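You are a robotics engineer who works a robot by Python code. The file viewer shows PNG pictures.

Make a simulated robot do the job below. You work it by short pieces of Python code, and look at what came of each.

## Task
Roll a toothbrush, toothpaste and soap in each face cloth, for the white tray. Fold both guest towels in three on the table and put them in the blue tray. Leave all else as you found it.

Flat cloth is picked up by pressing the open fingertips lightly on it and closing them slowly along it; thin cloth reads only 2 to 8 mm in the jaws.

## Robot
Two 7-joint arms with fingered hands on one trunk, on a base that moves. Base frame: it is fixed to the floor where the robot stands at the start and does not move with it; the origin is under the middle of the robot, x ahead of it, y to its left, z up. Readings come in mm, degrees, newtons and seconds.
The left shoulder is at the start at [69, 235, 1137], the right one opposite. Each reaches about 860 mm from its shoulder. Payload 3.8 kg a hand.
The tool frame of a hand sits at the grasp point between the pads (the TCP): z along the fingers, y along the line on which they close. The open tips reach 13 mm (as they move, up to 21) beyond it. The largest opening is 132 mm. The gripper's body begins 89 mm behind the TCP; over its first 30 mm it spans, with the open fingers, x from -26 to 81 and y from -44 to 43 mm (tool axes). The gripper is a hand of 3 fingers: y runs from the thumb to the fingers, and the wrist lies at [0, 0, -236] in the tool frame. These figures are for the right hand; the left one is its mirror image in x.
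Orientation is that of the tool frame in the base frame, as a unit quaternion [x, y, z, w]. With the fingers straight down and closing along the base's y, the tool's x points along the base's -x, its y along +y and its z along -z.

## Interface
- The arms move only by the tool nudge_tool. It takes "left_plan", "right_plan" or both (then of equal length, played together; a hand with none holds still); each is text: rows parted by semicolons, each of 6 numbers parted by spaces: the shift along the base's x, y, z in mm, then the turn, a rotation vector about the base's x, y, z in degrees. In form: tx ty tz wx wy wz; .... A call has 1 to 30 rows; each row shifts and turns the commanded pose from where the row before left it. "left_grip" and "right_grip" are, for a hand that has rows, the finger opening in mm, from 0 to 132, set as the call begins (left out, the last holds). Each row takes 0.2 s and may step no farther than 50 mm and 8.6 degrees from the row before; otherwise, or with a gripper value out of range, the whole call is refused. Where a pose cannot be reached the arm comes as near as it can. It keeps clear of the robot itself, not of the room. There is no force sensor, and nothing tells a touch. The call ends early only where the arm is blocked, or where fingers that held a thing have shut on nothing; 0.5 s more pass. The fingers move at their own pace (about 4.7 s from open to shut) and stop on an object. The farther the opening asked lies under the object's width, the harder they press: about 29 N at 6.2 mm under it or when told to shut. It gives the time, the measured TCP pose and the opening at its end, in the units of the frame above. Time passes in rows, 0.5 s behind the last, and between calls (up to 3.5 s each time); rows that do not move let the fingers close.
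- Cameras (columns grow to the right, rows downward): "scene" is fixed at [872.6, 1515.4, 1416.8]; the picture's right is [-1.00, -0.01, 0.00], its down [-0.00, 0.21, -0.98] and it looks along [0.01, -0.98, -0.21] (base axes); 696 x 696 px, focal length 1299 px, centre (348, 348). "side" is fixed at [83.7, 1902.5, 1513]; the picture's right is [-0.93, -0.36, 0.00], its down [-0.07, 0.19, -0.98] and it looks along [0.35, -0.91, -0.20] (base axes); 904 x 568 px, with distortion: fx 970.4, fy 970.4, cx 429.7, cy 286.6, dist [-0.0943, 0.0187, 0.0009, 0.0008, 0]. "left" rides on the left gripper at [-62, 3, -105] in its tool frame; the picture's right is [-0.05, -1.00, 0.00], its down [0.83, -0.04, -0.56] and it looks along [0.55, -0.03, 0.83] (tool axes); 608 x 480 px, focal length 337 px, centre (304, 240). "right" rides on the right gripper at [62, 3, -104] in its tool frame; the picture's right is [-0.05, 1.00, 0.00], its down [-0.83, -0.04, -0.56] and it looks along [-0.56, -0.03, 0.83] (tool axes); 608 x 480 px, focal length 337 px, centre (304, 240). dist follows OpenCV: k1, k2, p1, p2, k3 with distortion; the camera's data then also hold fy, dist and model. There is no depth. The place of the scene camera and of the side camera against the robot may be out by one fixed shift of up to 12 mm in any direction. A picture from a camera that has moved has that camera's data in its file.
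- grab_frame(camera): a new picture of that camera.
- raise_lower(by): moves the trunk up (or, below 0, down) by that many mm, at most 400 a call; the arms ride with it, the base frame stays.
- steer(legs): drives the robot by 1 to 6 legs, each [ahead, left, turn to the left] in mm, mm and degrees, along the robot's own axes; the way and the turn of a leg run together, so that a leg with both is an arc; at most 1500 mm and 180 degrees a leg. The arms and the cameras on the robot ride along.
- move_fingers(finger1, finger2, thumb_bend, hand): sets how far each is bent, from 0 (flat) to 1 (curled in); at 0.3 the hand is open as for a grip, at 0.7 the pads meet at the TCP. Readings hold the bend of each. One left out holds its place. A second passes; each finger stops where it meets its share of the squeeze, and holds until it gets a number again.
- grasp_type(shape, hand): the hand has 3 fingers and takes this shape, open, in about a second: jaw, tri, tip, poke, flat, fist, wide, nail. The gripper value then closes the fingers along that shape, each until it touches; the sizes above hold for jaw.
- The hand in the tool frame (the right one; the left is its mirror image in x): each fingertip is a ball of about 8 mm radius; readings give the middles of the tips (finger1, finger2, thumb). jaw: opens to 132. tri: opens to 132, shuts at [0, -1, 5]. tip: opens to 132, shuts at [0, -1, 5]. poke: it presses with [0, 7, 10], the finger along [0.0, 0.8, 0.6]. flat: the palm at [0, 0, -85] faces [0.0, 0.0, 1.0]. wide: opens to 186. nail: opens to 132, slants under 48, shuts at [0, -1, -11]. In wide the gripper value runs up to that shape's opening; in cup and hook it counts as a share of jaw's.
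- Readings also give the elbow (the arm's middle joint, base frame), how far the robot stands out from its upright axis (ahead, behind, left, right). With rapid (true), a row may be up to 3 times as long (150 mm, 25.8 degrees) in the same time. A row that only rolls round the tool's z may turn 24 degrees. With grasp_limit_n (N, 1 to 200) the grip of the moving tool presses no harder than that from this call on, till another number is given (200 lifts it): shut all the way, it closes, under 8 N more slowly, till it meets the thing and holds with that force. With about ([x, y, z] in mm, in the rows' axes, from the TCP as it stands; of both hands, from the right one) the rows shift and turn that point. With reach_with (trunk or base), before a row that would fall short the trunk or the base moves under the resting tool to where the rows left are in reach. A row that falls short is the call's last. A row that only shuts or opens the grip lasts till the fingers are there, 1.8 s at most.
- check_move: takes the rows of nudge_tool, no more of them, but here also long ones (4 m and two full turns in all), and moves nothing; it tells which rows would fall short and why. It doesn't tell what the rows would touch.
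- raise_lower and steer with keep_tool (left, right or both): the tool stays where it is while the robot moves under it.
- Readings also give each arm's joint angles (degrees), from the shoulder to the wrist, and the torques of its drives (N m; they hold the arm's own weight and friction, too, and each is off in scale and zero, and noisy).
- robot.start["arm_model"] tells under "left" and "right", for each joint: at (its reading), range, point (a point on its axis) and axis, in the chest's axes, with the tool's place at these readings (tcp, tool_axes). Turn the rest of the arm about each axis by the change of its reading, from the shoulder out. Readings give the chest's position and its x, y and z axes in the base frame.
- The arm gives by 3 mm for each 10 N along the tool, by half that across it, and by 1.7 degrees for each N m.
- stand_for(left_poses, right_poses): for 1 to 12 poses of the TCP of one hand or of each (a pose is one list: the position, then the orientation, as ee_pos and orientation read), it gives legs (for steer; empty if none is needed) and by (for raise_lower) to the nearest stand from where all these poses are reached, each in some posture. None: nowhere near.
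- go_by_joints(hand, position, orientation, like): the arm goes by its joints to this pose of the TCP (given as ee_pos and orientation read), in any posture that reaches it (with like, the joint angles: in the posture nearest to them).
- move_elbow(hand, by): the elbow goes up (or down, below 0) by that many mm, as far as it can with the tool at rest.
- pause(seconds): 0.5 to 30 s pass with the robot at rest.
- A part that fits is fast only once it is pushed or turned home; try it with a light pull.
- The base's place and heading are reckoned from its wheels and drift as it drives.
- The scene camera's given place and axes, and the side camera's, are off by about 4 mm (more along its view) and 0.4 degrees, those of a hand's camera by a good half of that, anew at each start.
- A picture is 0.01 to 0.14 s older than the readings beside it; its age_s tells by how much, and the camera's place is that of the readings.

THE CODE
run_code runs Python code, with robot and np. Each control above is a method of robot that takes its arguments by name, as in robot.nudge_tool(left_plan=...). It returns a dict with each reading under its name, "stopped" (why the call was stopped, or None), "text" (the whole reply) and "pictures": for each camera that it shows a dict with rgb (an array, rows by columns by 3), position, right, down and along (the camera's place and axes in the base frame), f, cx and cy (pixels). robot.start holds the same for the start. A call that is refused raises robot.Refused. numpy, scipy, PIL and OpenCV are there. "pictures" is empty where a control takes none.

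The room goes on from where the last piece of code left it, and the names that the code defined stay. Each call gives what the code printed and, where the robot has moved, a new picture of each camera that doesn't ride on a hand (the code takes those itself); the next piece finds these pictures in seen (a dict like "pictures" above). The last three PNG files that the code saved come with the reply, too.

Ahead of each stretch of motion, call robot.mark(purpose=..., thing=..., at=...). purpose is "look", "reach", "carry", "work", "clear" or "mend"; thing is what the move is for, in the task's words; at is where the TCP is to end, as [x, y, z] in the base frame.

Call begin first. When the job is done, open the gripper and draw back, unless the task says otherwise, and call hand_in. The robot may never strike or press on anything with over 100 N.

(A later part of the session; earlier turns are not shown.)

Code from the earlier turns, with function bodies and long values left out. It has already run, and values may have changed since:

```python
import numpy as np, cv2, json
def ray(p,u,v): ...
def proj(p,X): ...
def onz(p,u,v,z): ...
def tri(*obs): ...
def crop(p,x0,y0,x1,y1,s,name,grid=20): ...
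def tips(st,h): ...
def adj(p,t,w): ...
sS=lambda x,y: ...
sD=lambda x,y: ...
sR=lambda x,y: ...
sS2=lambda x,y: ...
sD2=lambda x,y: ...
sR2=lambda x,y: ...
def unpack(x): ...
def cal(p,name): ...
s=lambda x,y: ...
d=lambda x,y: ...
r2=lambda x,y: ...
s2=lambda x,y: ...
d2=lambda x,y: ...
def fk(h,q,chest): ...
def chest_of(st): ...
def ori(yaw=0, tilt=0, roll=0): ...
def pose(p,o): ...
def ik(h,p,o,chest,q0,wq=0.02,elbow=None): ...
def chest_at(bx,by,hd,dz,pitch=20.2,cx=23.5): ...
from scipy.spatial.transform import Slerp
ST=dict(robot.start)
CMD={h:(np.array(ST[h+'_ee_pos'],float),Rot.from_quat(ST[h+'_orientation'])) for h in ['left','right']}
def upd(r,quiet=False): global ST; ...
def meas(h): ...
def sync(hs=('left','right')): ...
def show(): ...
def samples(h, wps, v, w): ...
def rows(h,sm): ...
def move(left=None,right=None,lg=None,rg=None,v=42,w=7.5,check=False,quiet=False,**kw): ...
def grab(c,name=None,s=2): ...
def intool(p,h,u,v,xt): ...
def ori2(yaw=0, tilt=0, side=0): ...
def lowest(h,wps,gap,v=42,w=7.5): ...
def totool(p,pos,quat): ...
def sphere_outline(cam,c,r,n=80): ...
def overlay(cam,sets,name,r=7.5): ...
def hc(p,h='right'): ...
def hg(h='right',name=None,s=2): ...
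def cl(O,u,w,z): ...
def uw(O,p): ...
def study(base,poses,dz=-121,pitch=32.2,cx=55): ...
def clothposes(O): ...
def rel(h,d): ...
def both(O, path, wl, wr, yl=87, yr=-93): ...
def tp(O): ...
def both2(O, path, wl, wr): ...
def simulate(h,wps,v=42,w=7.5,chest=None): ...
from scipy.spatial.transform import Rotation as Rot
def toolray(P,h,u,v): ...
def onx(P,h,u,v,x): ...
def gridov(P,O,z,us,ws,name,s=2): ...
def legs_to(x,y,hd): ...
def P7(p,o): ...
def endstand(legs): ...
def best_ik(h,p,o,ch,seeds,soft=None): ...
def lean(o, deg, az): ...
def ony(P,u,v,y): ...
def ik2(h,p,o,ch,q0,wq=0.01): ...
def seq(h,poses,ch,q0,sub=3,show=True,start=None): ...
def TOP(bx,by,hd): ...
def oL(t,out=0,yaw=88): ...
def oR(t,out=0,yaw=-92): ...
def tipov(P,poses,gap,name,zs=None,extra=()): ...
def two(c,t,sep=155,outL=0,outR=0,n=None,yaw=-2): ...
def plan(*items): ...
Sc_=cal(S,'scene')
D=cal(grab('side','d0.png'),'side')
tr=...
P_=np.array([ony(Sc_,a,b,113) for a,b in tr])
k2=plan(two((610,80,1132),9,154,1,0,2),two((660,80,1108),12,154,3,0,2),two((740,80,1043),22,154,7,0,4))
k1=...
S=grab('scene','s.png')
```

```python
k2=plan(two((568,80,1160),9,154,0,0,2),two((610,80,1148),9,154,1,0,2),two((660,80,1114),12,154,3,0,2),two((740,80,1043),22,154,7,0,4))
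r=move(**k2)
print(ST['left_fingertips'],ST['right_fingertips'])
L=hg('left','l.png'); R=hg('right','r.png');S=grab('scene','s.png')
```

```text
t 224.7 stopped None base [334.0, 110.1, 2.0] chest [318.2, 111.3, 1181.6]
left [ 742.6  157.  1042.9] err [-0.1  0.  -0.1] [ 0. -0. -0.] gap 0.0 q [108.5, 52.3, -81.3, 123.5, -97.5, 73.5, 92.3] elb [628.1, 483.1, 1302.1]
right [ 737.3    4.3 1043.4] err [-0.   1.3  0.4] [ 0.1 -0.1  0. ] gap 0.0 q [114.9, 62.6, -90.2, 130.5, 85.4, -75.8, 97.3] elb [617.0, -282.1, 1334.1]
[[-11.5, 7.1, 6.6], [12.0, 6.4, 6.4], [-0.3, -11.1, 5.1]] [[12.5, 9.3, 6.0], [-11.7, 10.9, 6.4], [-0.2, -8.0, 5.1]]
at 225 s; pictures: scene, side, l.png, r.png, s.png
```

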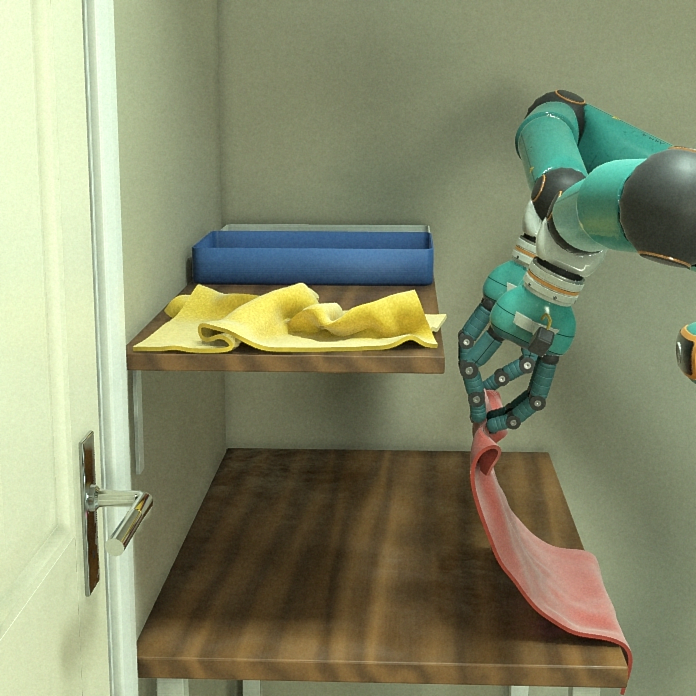

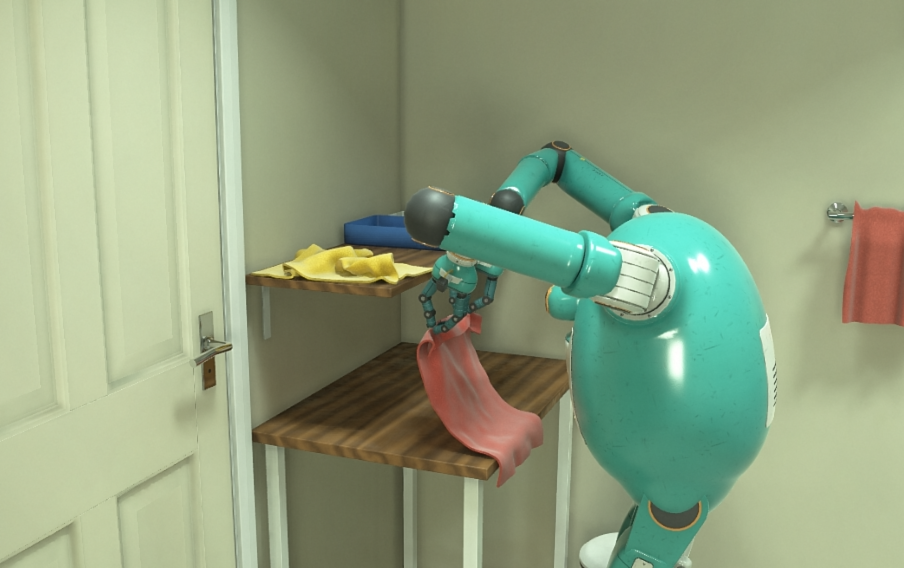

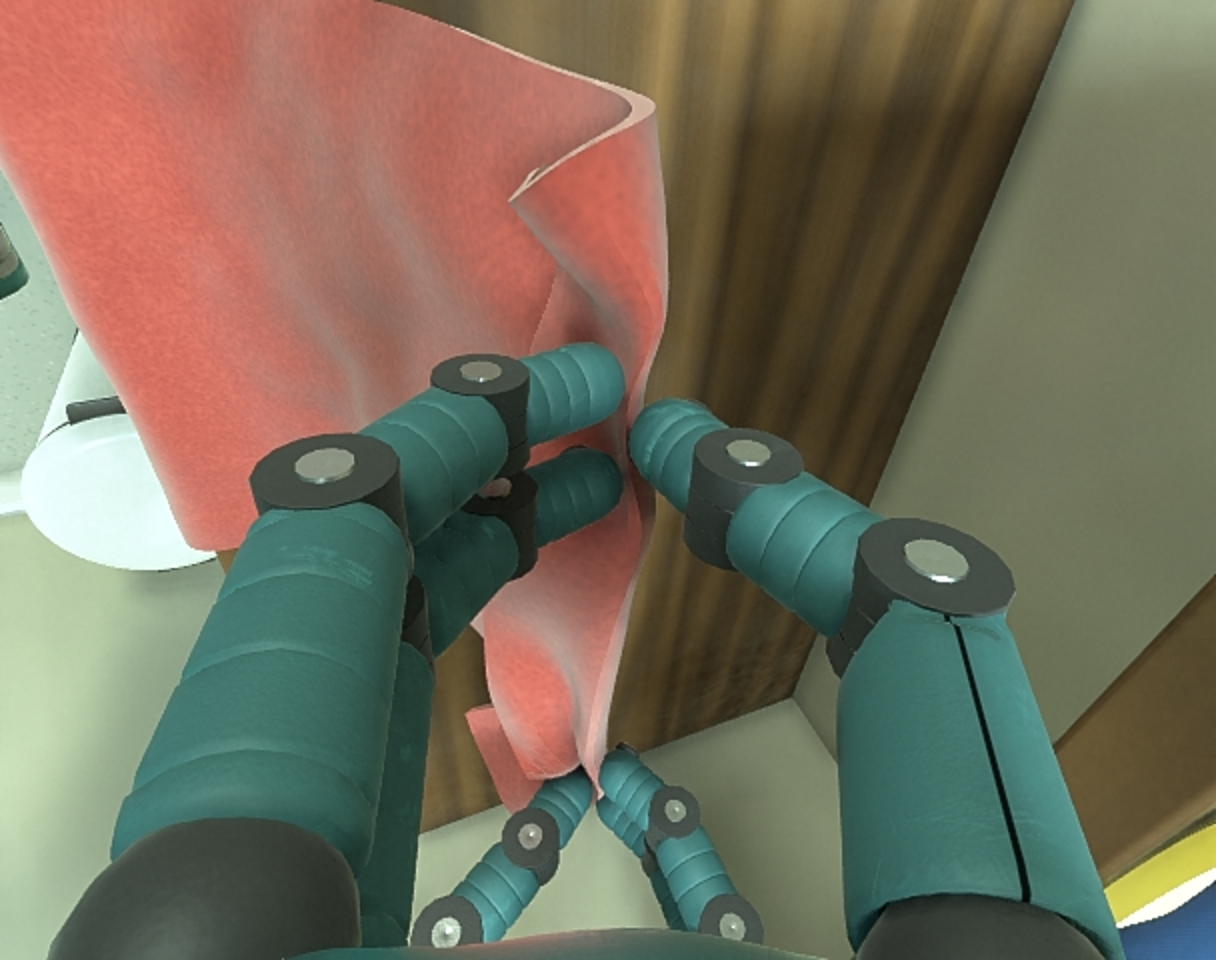

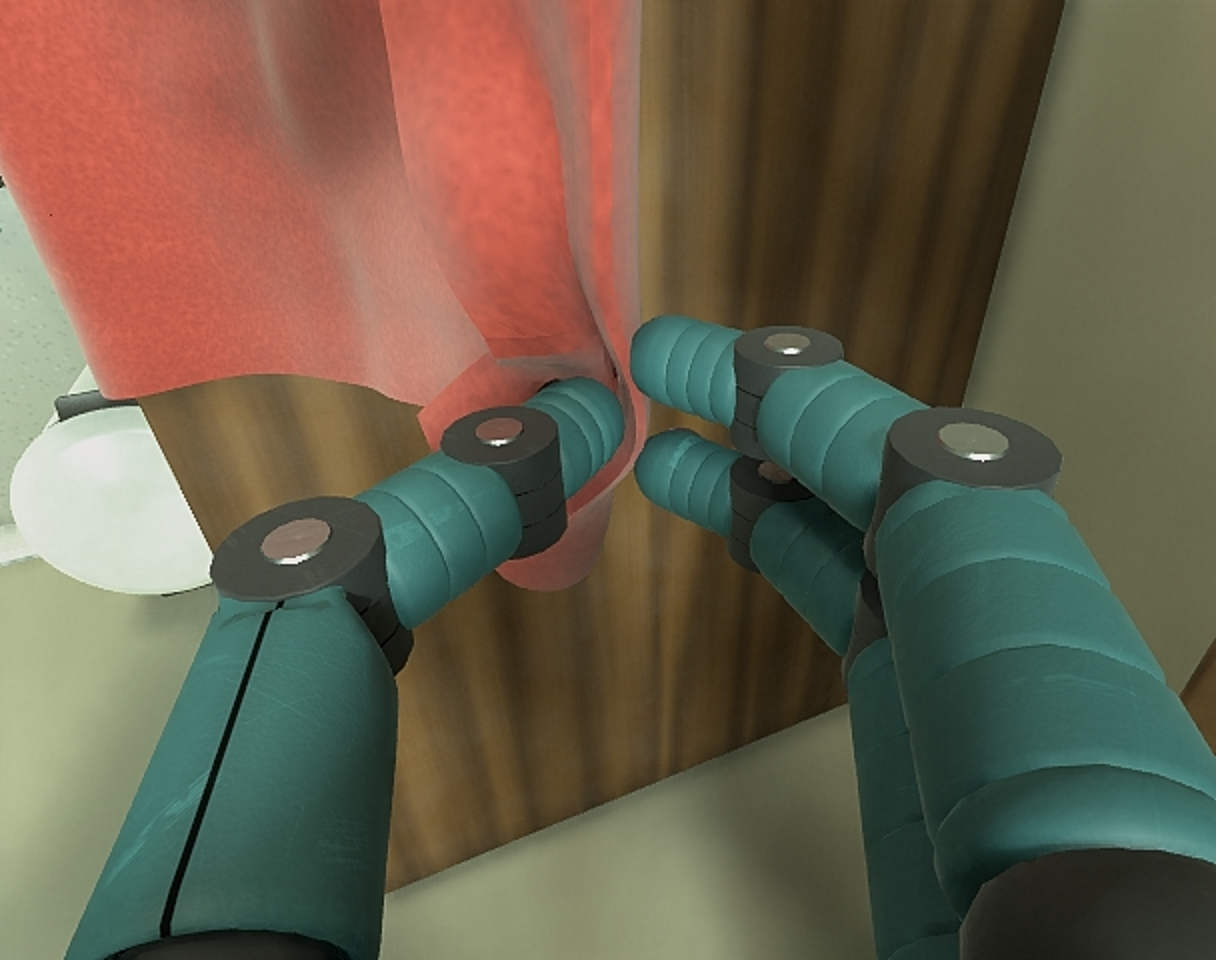

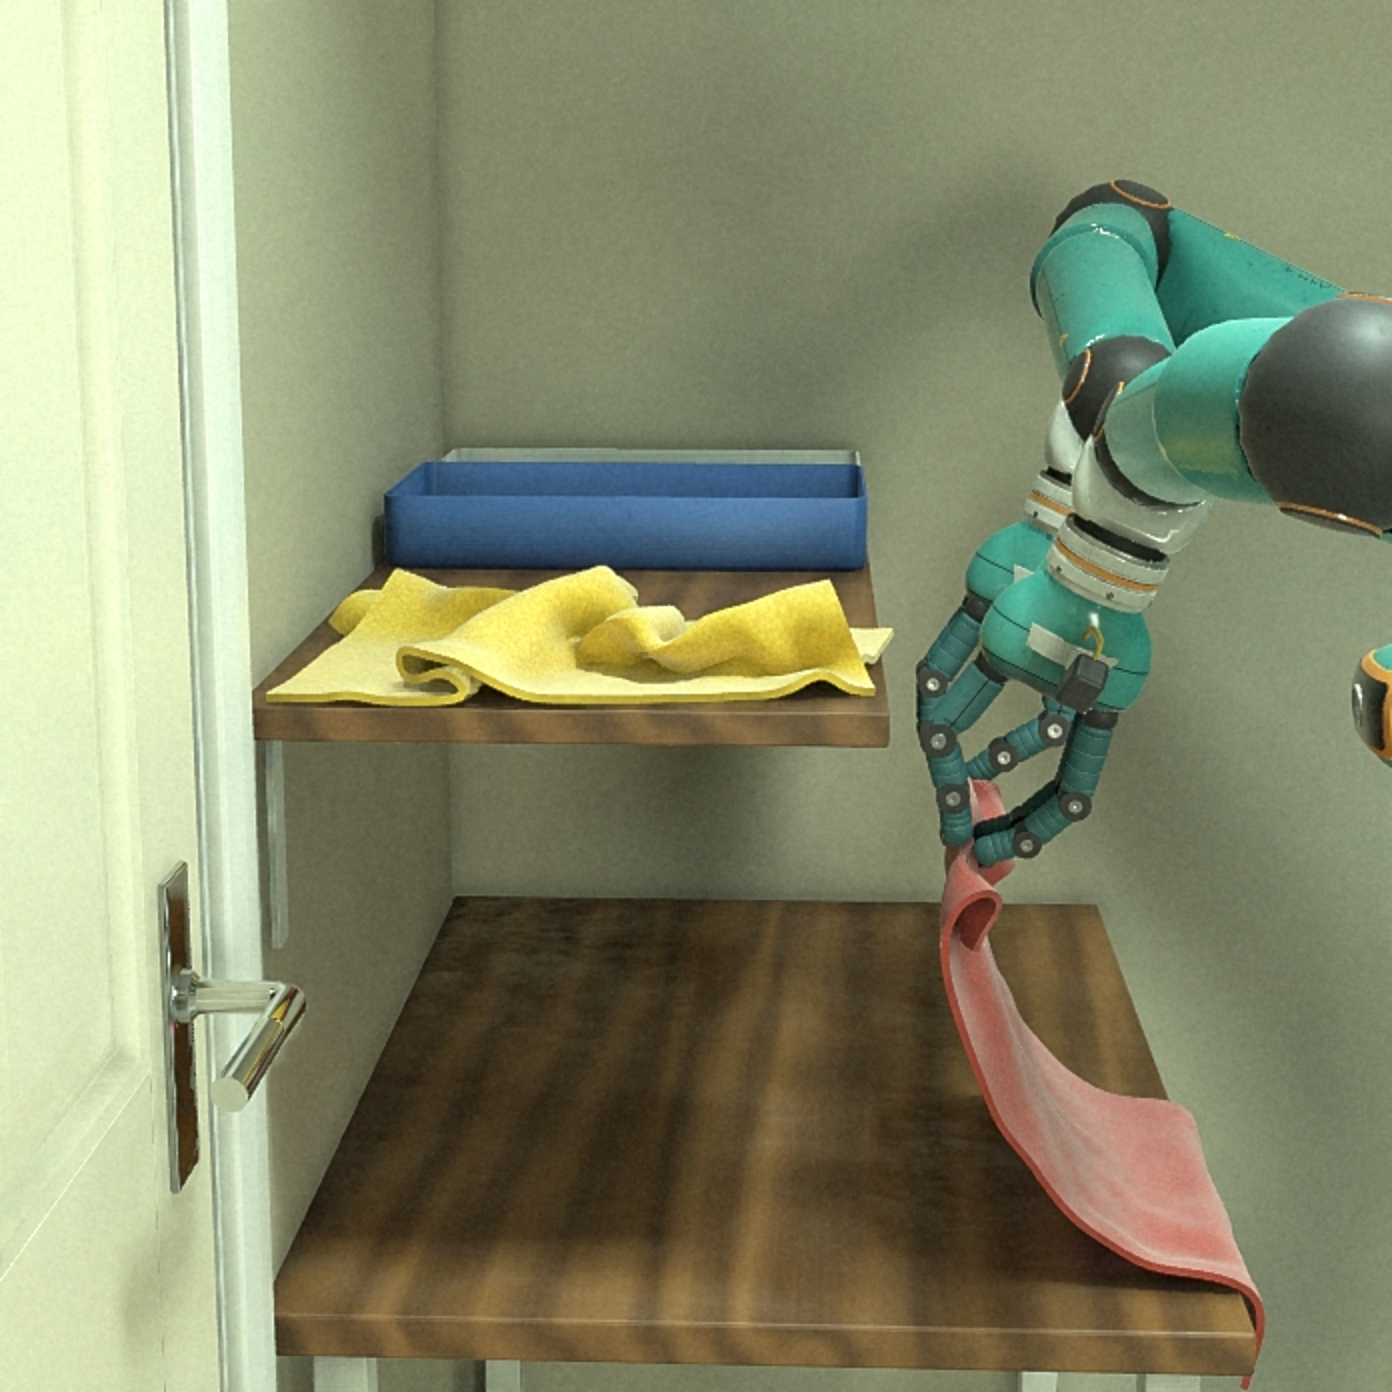

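```python
Sc_=cal(S,'scene'); D=cal(grab('side','d0.png'),'side')
print(tri((Sc_,623,694),(D,498.5,486)))
tr=[(1246,1388),(1258,1350),(1261,1315),(1248,1293),(1225,1281),(1180,1273),(1140,1265),(1100,1238),(1060,1200),(1020,1150),(990,1103),(965,1040),(948,980),(945,940),(952,910),(975,893),(997,900),(990,925),(978,947)]
P_=np.array([ony(Sc_,a/2,b/2,213) for a,b in tr]); s_=np.concatenate([[0],np.cumsum(np.linalg.norm(np.diff(P_,axis=0),axis=1))])
for p,s in zip(P_,s_): print(np.round(p),round(s))
print('right edge',[np.round(onz(R,a/2,b/2,806)).tolist() for a,b in [(105,398),(140,398),(250,374)]],[np.round(onz(L,a/2,b/2,806)).tolist() for a,b in [(190,547),(222,550)]])
print('left edge on table',np.round(onz(Sc_,1200/2,1276/2,805)))
crop(D,470,390,560,495,9,'d.png',grid=10)
```

```text
(array([594.3, 206.9, 741.4]), [array([ 0. , -1.1]), array([-0.1,  0.6])])
[596. 213. 743.] 0
[590. 213. 766.] 23
[589. 213. 786.] 44
[597. 213. 799.] 59
[610. 213. 806.] 73
[634. 213. 811.] 98
[656. 213. 815.] 120
[678. 213. 831.] 147
[700. 213. 852.] 178
[722. 213. 881.] 214
[739. 213. 907.] 246
[753. 213. 943.] 284
[763. 213. 976.] 319
[765. 213. 998.] 341
[ 762.  213. 1015.] 358
[ 750.  213. 1024.] 373
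[ 738.  213. 1020.] 385
[ 741.  213. 1007.] 399
[747. 213. 994.] 413
right edge [[584.0, -53.0, 806.0], [596.0, -57.0, 806.0], [643.0, -57.0, 806.0]] [[585.0, -47.0, 806.0], [599.0, -55.0, 806.0]]
left edge on table [622. 204. 805.]
at 225 s; pictures: d0.png, d.png
```

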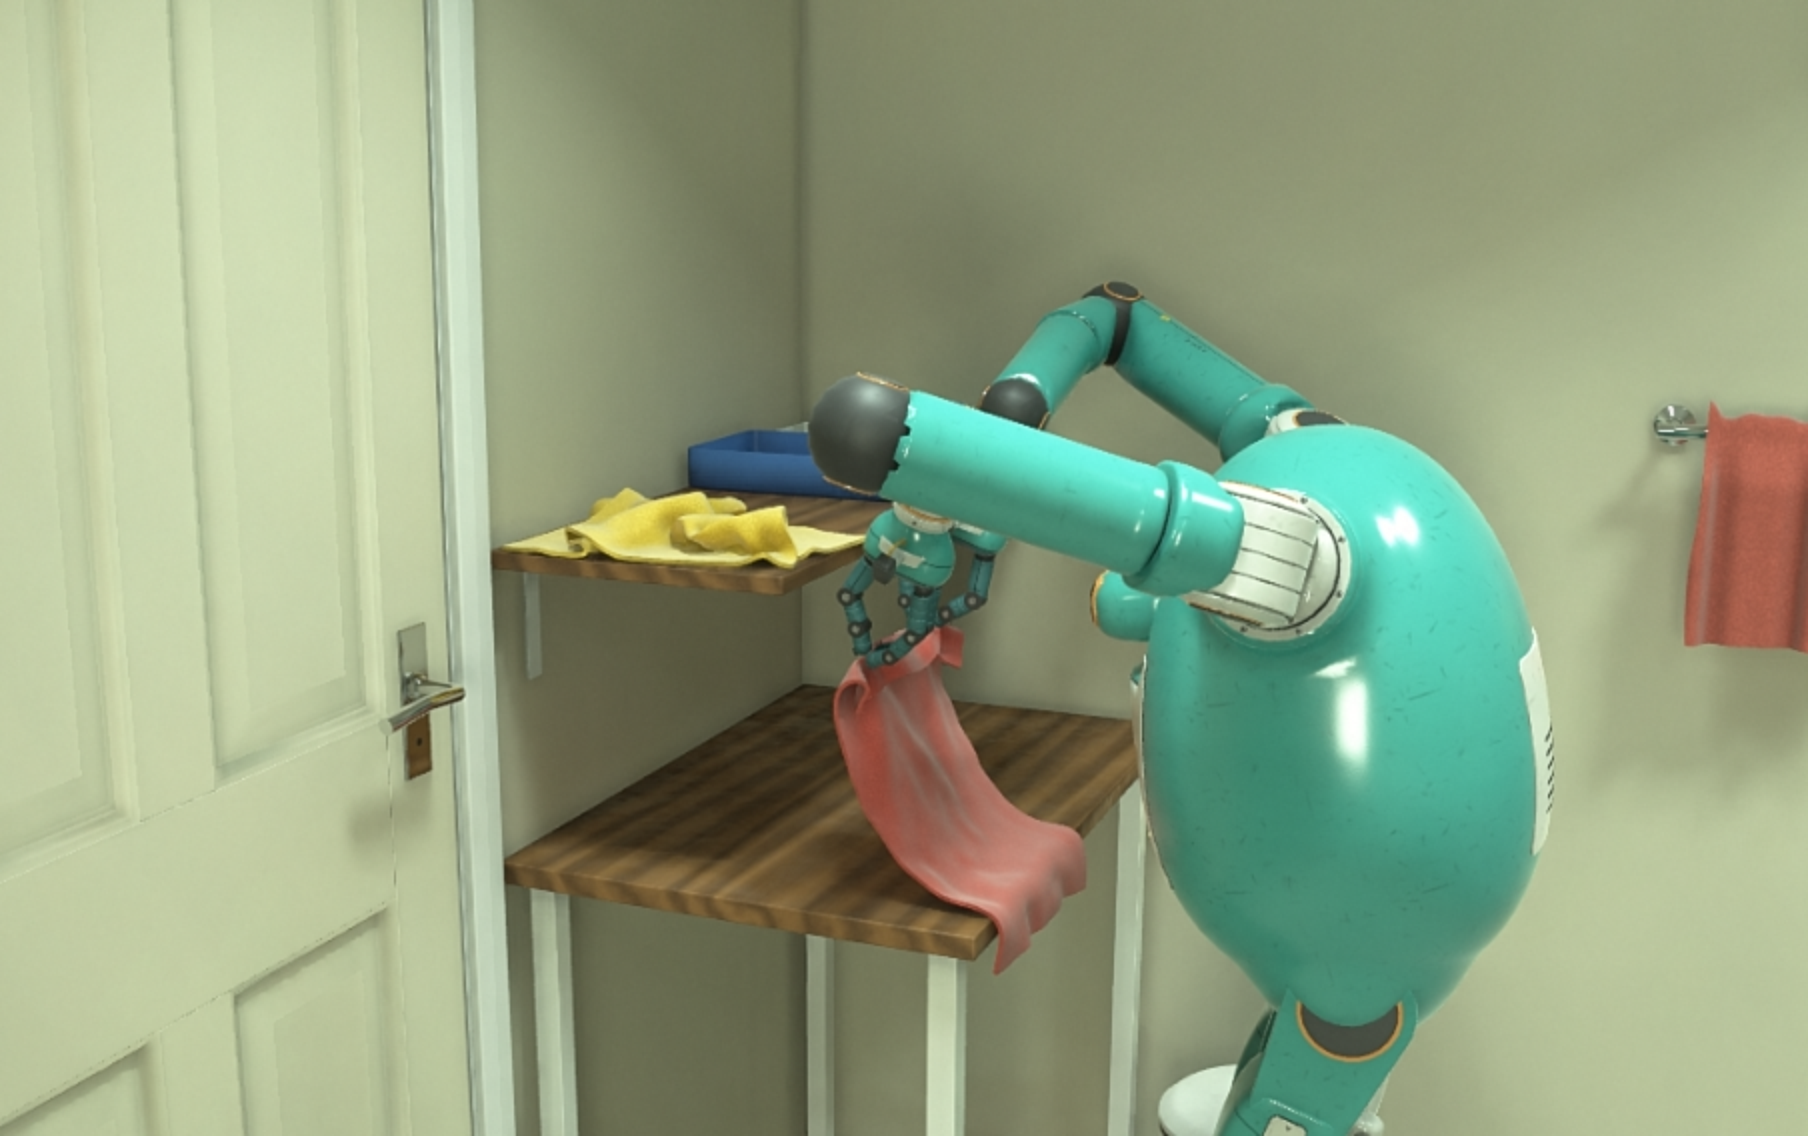

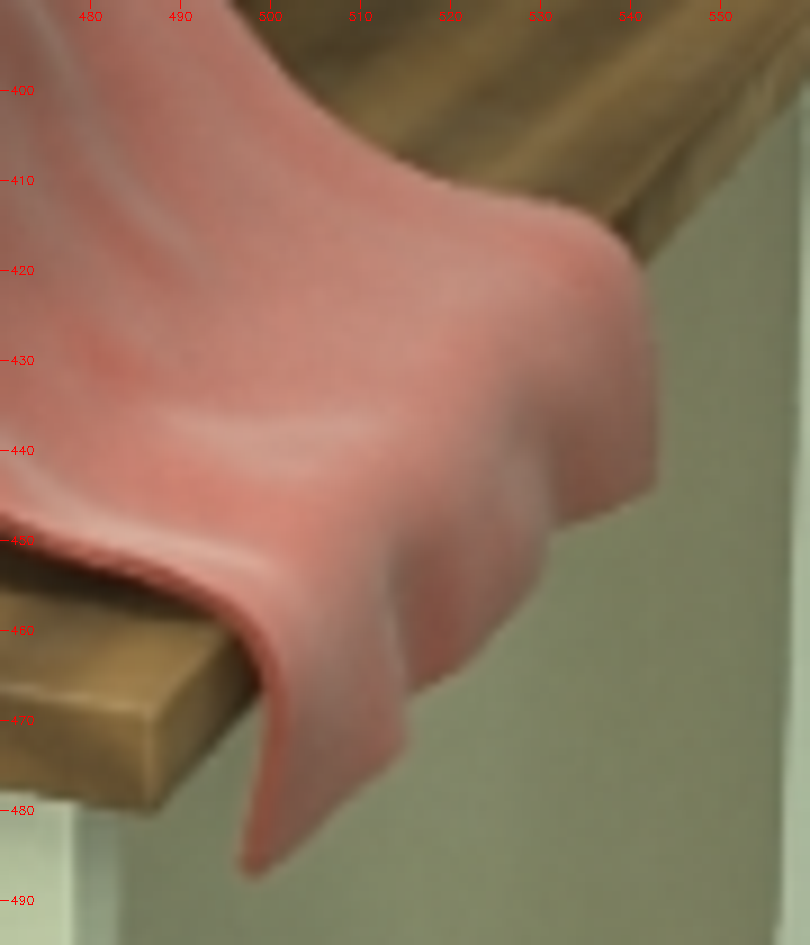

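```python
def hand_spheres(h,p,o,gap=3):
    g=gap/2; sx=1 if h=='right' else -1; Sp=[]
    fy=[(g+8,5,8),(g*0.85+22,-15,8.5),(g*0.7+30,-31,9),(g*0.55+38,-47,10),(g*0.3+33,-66,10),(28,-85,11)]
    for y,z,r in fy:
        Sp+= [((12,y,z),r),((-12,y,z),r),((0,-y-(3 if z<-20 else 0),z),r)]
    Sp+=[((0,20,-105),26),((0,-20,-105),26),((0,0,-130),33),((0,0,-165),30),((0,0,-200),32),((0,0,-236),37),((sx*68,3,-104),18),((sx*45,3,-112),10),((-sx*33,0,-125),16)]
    return [(p+o.apply(c),r) for c,r in Sp]
CR,SR=np.cos(np.radians(-1.65)),np.sin(np.radians(-1.65))
def boxd(P,lo,hi):
    # room frame: turned by -1.65 deg about (790,0)
    d=P-[790,0,0]; q=np.array([CR*d[0]+SR*d[1],-SR*d[0]+CR*d[1],d[2]])
    e=np.maximum(np.maximum(np.array(lo)-q,q-np.array(hi)),0)
    return np.linalg.norm(e)
OBS={'shelf':([0,-530,1111],[335,254,1131]),'table':([-197,-530,770],[335,256,801]),'backwall':([330,-600,0],[400,900,2500]),'rwall':([-900,-600,0],[400,-526,2500])}
def clear(h,wps,ch=None,q0=None,start=None,gap=3,obs=None,verbose=False):
    ch=ch or chest_of(ST); q=np.array(ST[h+'_joint angles'] if q0 is None else q0,float)
    prev=start or CMD[h]; obs=obs or OBS; out=[]
    for w in wps:
        p,o=np.array(w[0],float),w[1]
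        n=w[2] if len(w)>2 else 3
        sl=Slerp([0,1],Rot.concatenate([prev[1],o])); worst={}
        stepd=np.linalg.norm(p-prev[0])/n; stepa=np.degrees((o*prev[1].inv()).magnitude())/n
        for f in np.linspace(0,1,n+1)[1:]:
            pp=prev[0]+(p-prev[0])*f; oo=sl(f)
            q,e,m,el,wr=ik2(h,pp,oo,ch,q)
            sp=hand_spheres(h,pp,oo,gap)+[(wr+(el-wr)*t,r) for t,r in ((.2,36),(.4,42),(.6,44),(.8,44),(1,50))]
            for k,(lo,hi) in obs.items():
                d=min(boxd(c,lo,hi)-r for c,r in sp); worst[k]=min(worst.get(k,1e9),d)
        print(' ',h[0],np.round(p),'step %.0f/%.1f e %.1f m %.0f'%(stepd,stepa,e,m),np.round(q),'el',np.round(el),{k:round(v) for k,v in worst.items() if v<45})
        prev=(p,o)
    return q
k3=plan(two((795,80,1000),38,154,13,0,3),two((860,80,960),49,154,19,0,2),two((915,80,925),54,154,22,0,2))
clear('left',k3['left']); clear('right',k3['right'])
r_=move(**k3,check=True)
```

```text
l [ 798.  157. 1000.] step 23/5.8 e 0.0 m 17 [  98.   53.  -86.  127. -129.   66.   99.] el [ 632.  505. 1250.] {'shelf': 18}
  l [863. 157. 960.] step 38/6.4 e 0.0 m 12 [  81.   52.  -81.  118. -152.   56.   92.] el [ 624.  524. 1167.] {'shelf': 23}
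  l [918. 157. 925.] step 33/3.0 e 0.0 m 7 [  56.   41.  -54.  104. -157.   51.   63.] el [ 588.  508. 1034.] {'shelf': 43}
  r [ 792.    3. 1000.] step 23/5.3 e 0.0 m 12 [109.  58. -98. 132.  56. -76. 110.] el [ 640. -268. 1301.] {'shelf': 21}
  r [857.   3. 960.] step 38/5.5 e 0.0 m 21 [ 102.   52. -103.  123.   36.  -75.  114.] el [ 659. -253. 1257.] {'shelf': 21}
  r [912.   3. 925.] step 33/2.5 e 0.0 m 33 [  96.   48. -106.  111.   26.  -70.  115.] el [ 670. -239. 1222.] {'shelf': 43}
7 rows: every row is in reach
left fingertips at the last pose, as now bent (base frame): [[922.0, 166.0, 913.0], [914.0, 144.0, 919.0], [928.0, 155.0, 931.0]]
right fingertips at the last pose, as now bent (base frame): [[924.0, 16.0, 930.0], [923.0, -8.0, 931.0], [912.0, 4.0, 916.0]]
at 225 s; pictures: scene, side
```

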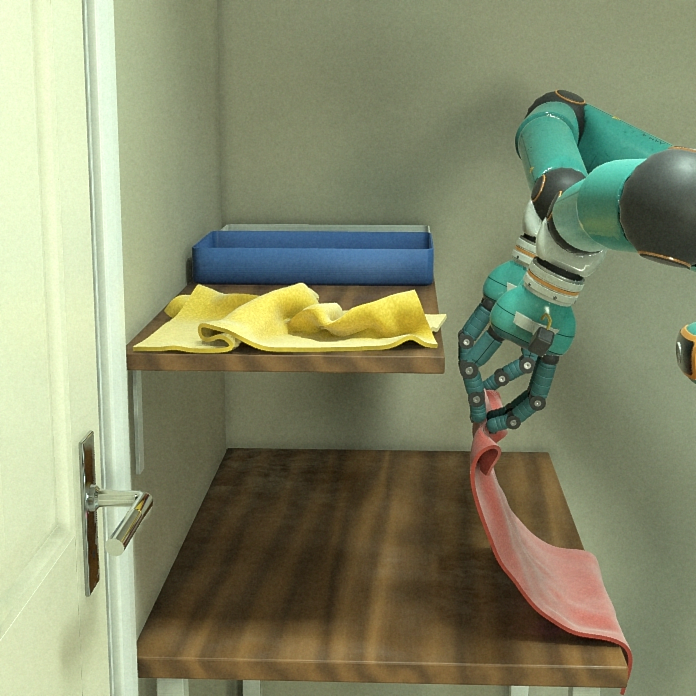

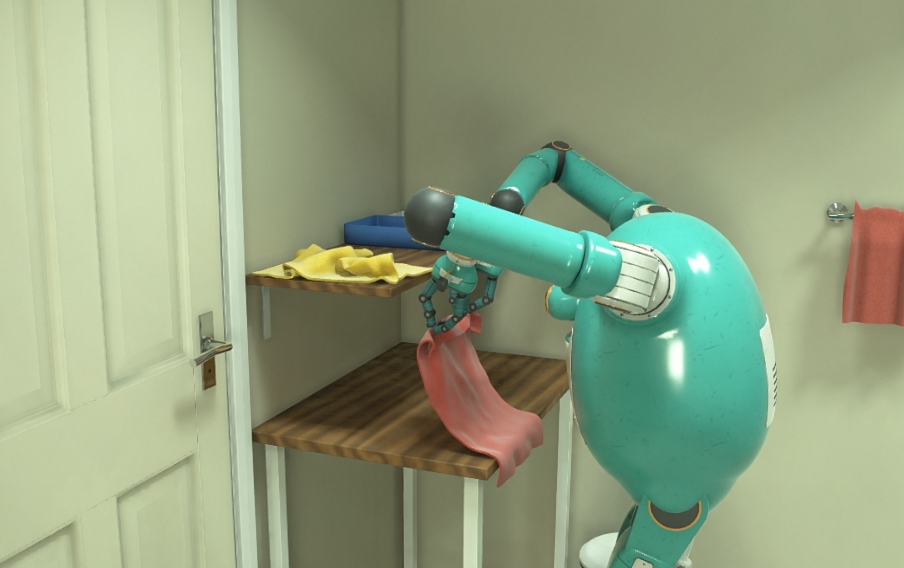

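```python
robot.mark(purpose="work",thing="guest towel",at=[912,1,925])
k3=plan(two((795,79,1000),38,154,13,0,3),two((860,78,958),48,154,19,0,2),two((915,77,922),51,154,22,0,2))
r=move(**k3)
print(ST['left_fingertips'],ST['right_fingertips'])
L=hg('left','l.png'); R=hg('right','r.png');S=grab('scene','s.png')
```

```text
t 227.3 stopped None base [334.0, 110.1, 2.0] chest [318.1, 111.2, 1181.7]
left [918.1 153.9 921.1] err [ 0.4 -0.1 -0.9] [0.2 0.2 0. ] gap 0.0 q [83.9, 48.0, -90.2, 103.2, -157.8, 40.4, 97.1] elb [636.1, 502.1, 1166.0]
right [912.    1.5 923. ] err [-0.3  1.5  1. ] [-0.1  0.2 -0.1] gap 0.0 q [96.7, 48.2, -104.8, 110.2, 30.4, -67.8, 112.3] elb [669.1, -241.1, 1226.1]
[[-12.2, 6.5, 4.6], [12.0, 6.4, 6.4], [-0.3, -11.1, 5.1]] [[12.5, 9.3, 6.0], [-11.7, 10.9, 6.4], [0.1, -7.1, 3.9]]
at 228 s; pictures: scene, side, l.png, r.png, s.png
```

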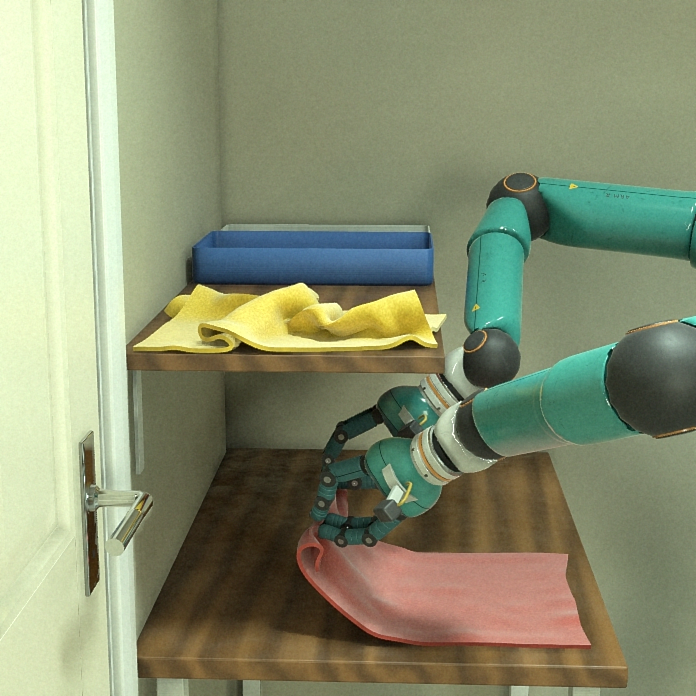

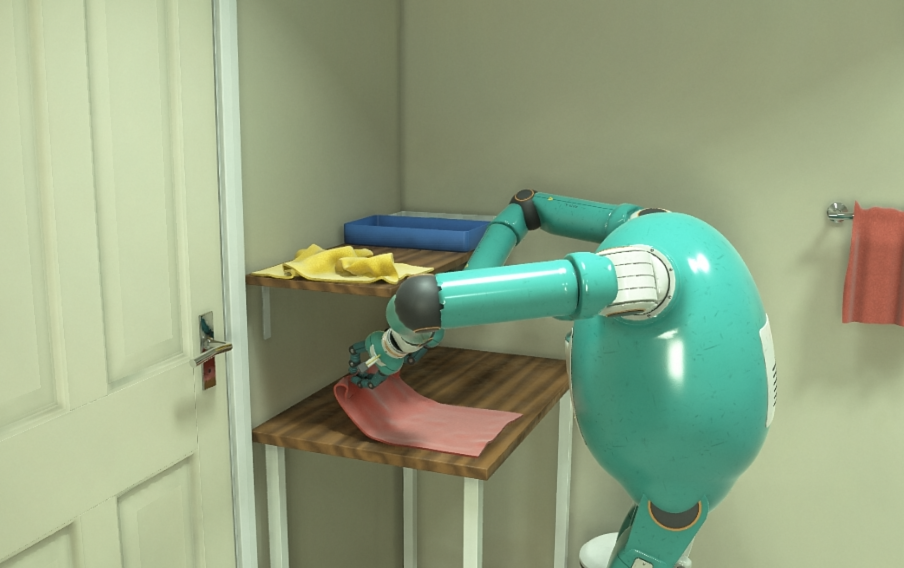

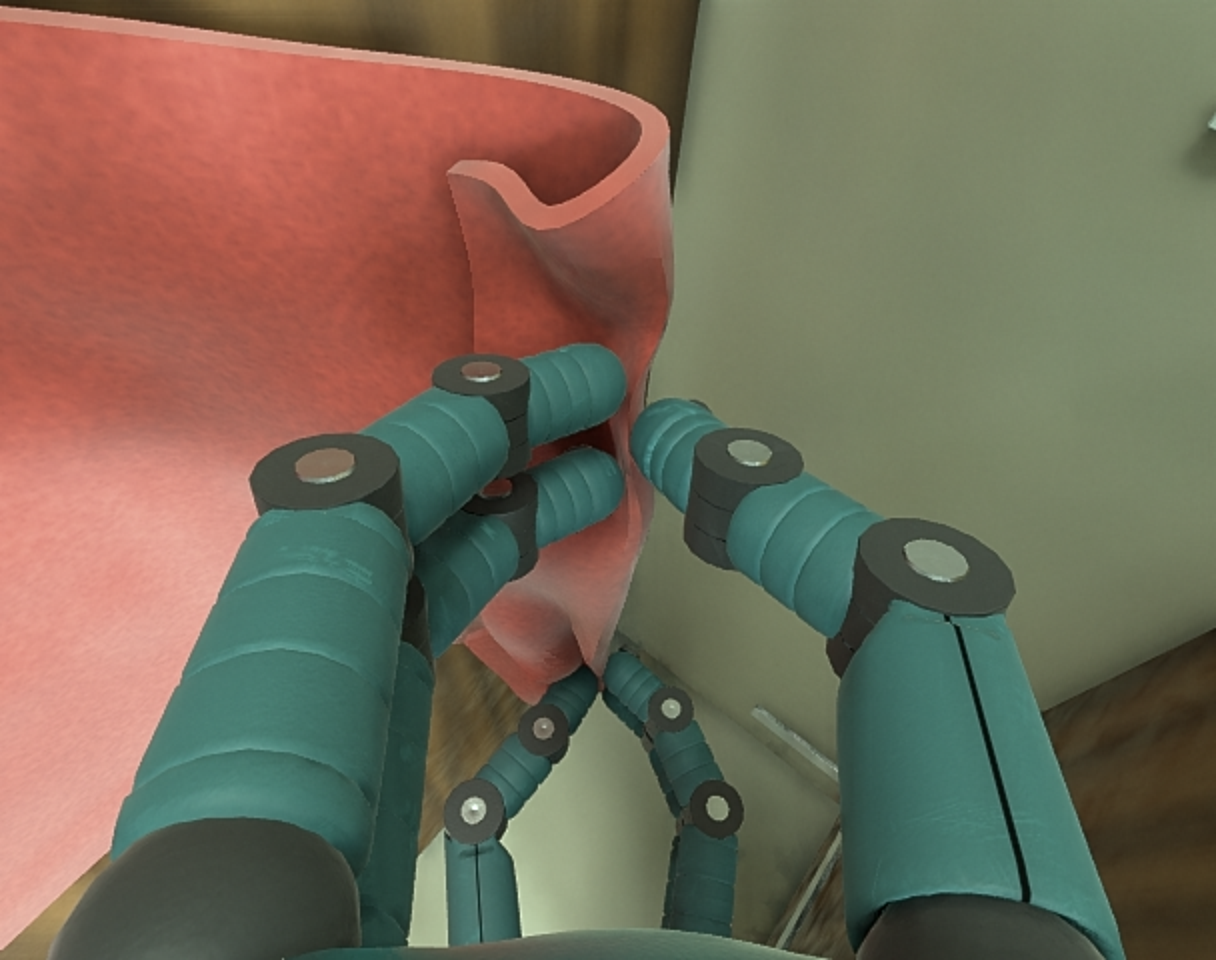

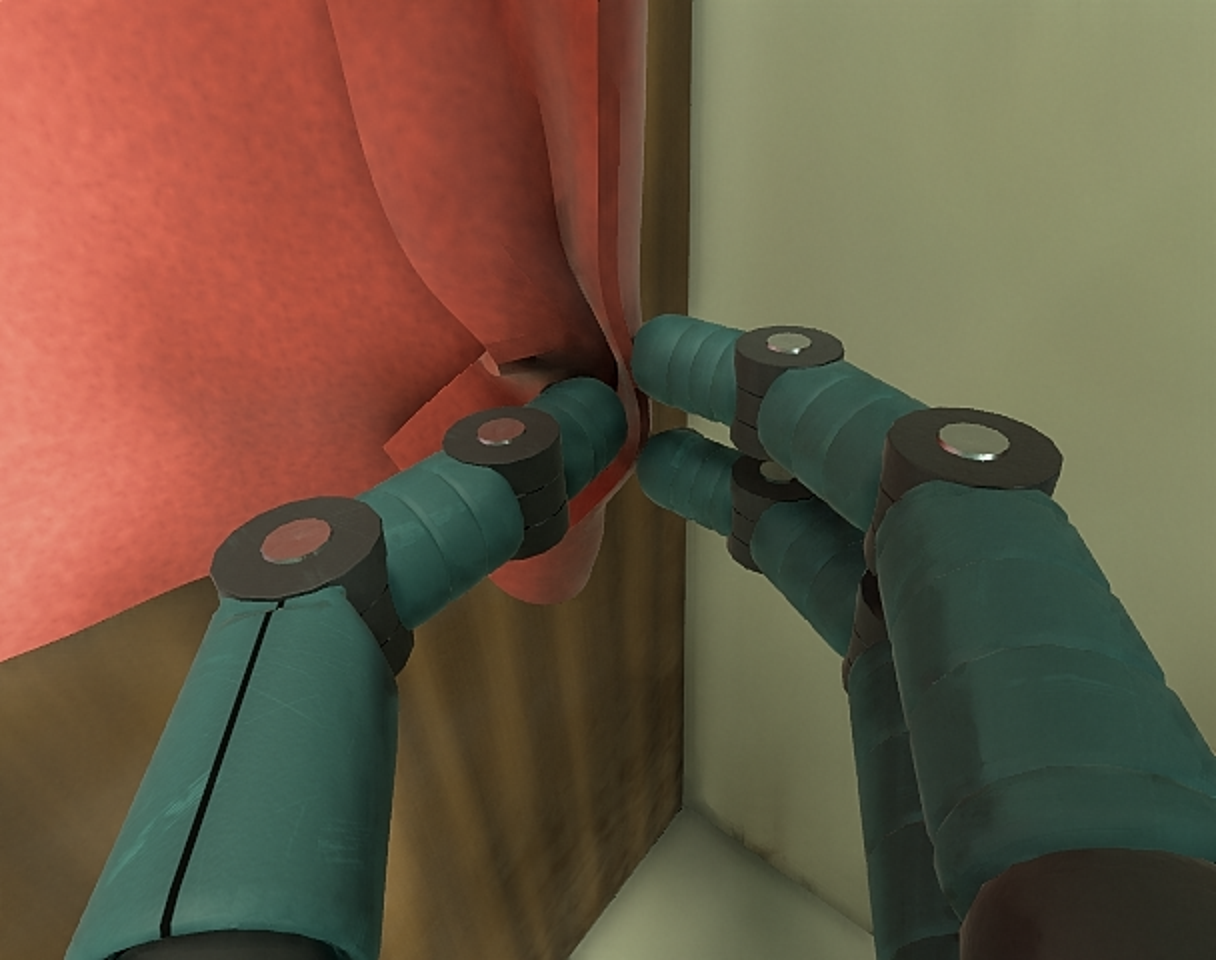

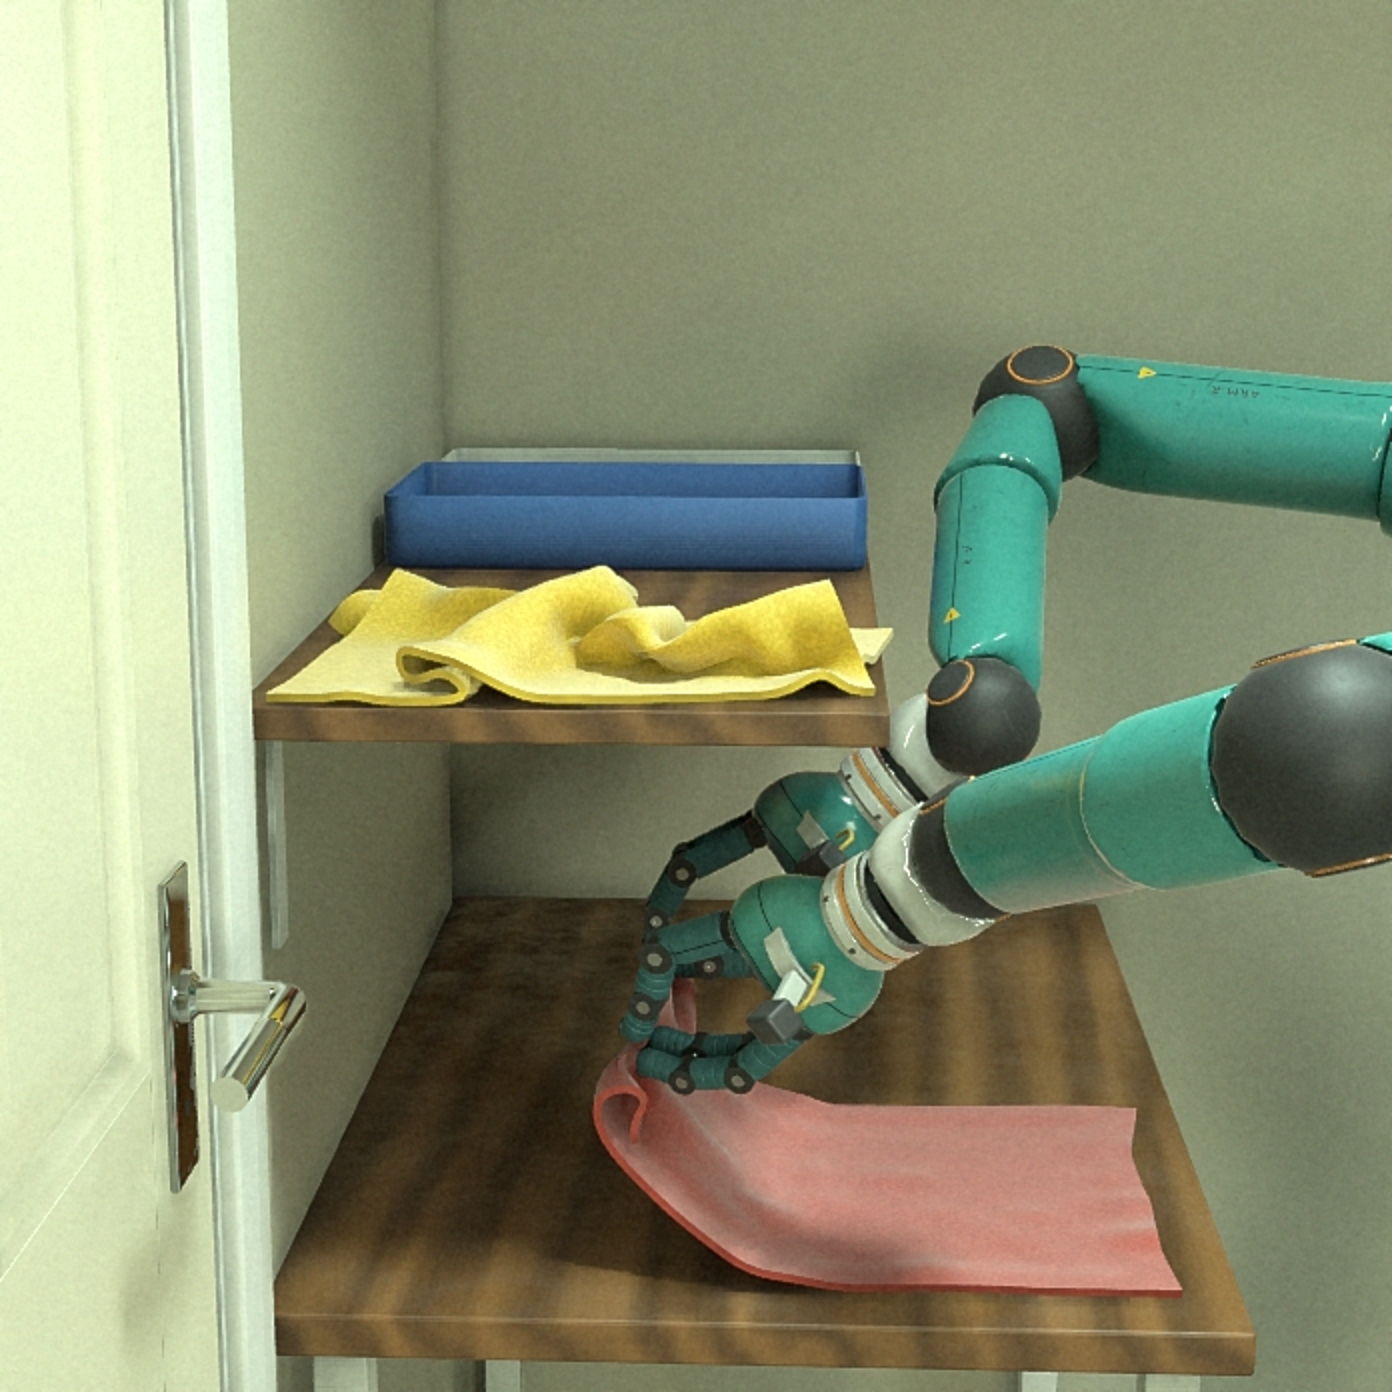

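```python
Sc_=cal(S,'scene'); D=cal(grab('side','d0.png'),'side')
print('NL',np.round(onz(Sc_,1181/2,1291/2,805)),'NR',np.round(onz(Sc_,1136/2,1108/2,805)))
print('near edge',[np.round(onz(Sc_,a/2,b/2,805)).tolist() for a,b in [(1166,1260),(1152,1215),(1140,1180),(1132,1150)]])
print('left edge',[np.round(onz(Sc_,a/2,b/2,805)).tolist() for a,b in [(1100,1290),(1000,1287),(900,1286),(840,1285)]])
print('right edge',[np.round(onz(Sc_,a/2,b/2,805)).tolist() for a,b in [(1050,1106),(950,1106),(840,1104)]])
print('side NL,NR',np.round(onz(D,478.5,455,805)),np.round(onz(D,522,414,805)))
tr=[(1181,1293),(1000,1290),(840,1288),(790,1281),(755,1272),(720,1250),(680,1218),(640,1182),(610,1145),(597,1115),(600,1098),(615,1089),(635,1093),(644,1105),(637,1122),(633,1141)]
P_=np.array([ony(Sc_,a/2,b/2,213) for a,b in tr]); s_=np.concatenate([[0],np.cumsum(np.linalg.norm(np.diff(P_,axis=0),axis=1))])
for p,s in zip(P_,s_): print(np.round(p),round(s))
crop(Sc_,280,480,420,650,8,'s.png',grid=1000)
```

```text
NL [635. 224. 805.] NR [619. -46. 805.]
near edge [[637.0, 184.0, 805.0], [635.0, 123.0, 805.0], [634.0, 71.0, 805.0], [632.0, 24.0, 805.0]]
left edge [[679.0, 223.0, 805.0], [732.0, 220.0, 805.0], [786.0, 219.0, 805.0], [818.0, 218.0, 805.0]]
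right edge [[673.0, -49.0, 805.0], [737.0, -48.0, 805.0], [808.0, -51.0, 805.0]]
side NL,NR [633. 216. 805.] [619. -47. 805.]
[633. 213. 799.] 0
[731. 213. 800.] 98
[818. 213. 801.] 185
[845. 213. 805.] 212
[864. 213. 810.] 232
[883. 213. 822.] 255
[905. 213. 841.] 283
[926. 213. 862.] 313
[942. 213. 883.] 340
[949. 213. 900.] 358
[948. 213. 909.] 368
[939. 213. 914.] 377
[929. 213. 912.] 388
[924. 213. 905.] 396
[928. 213. 896.] 407
[930. 213. 885.] 418
at 228 s; pictures: d0.png, s.png
```

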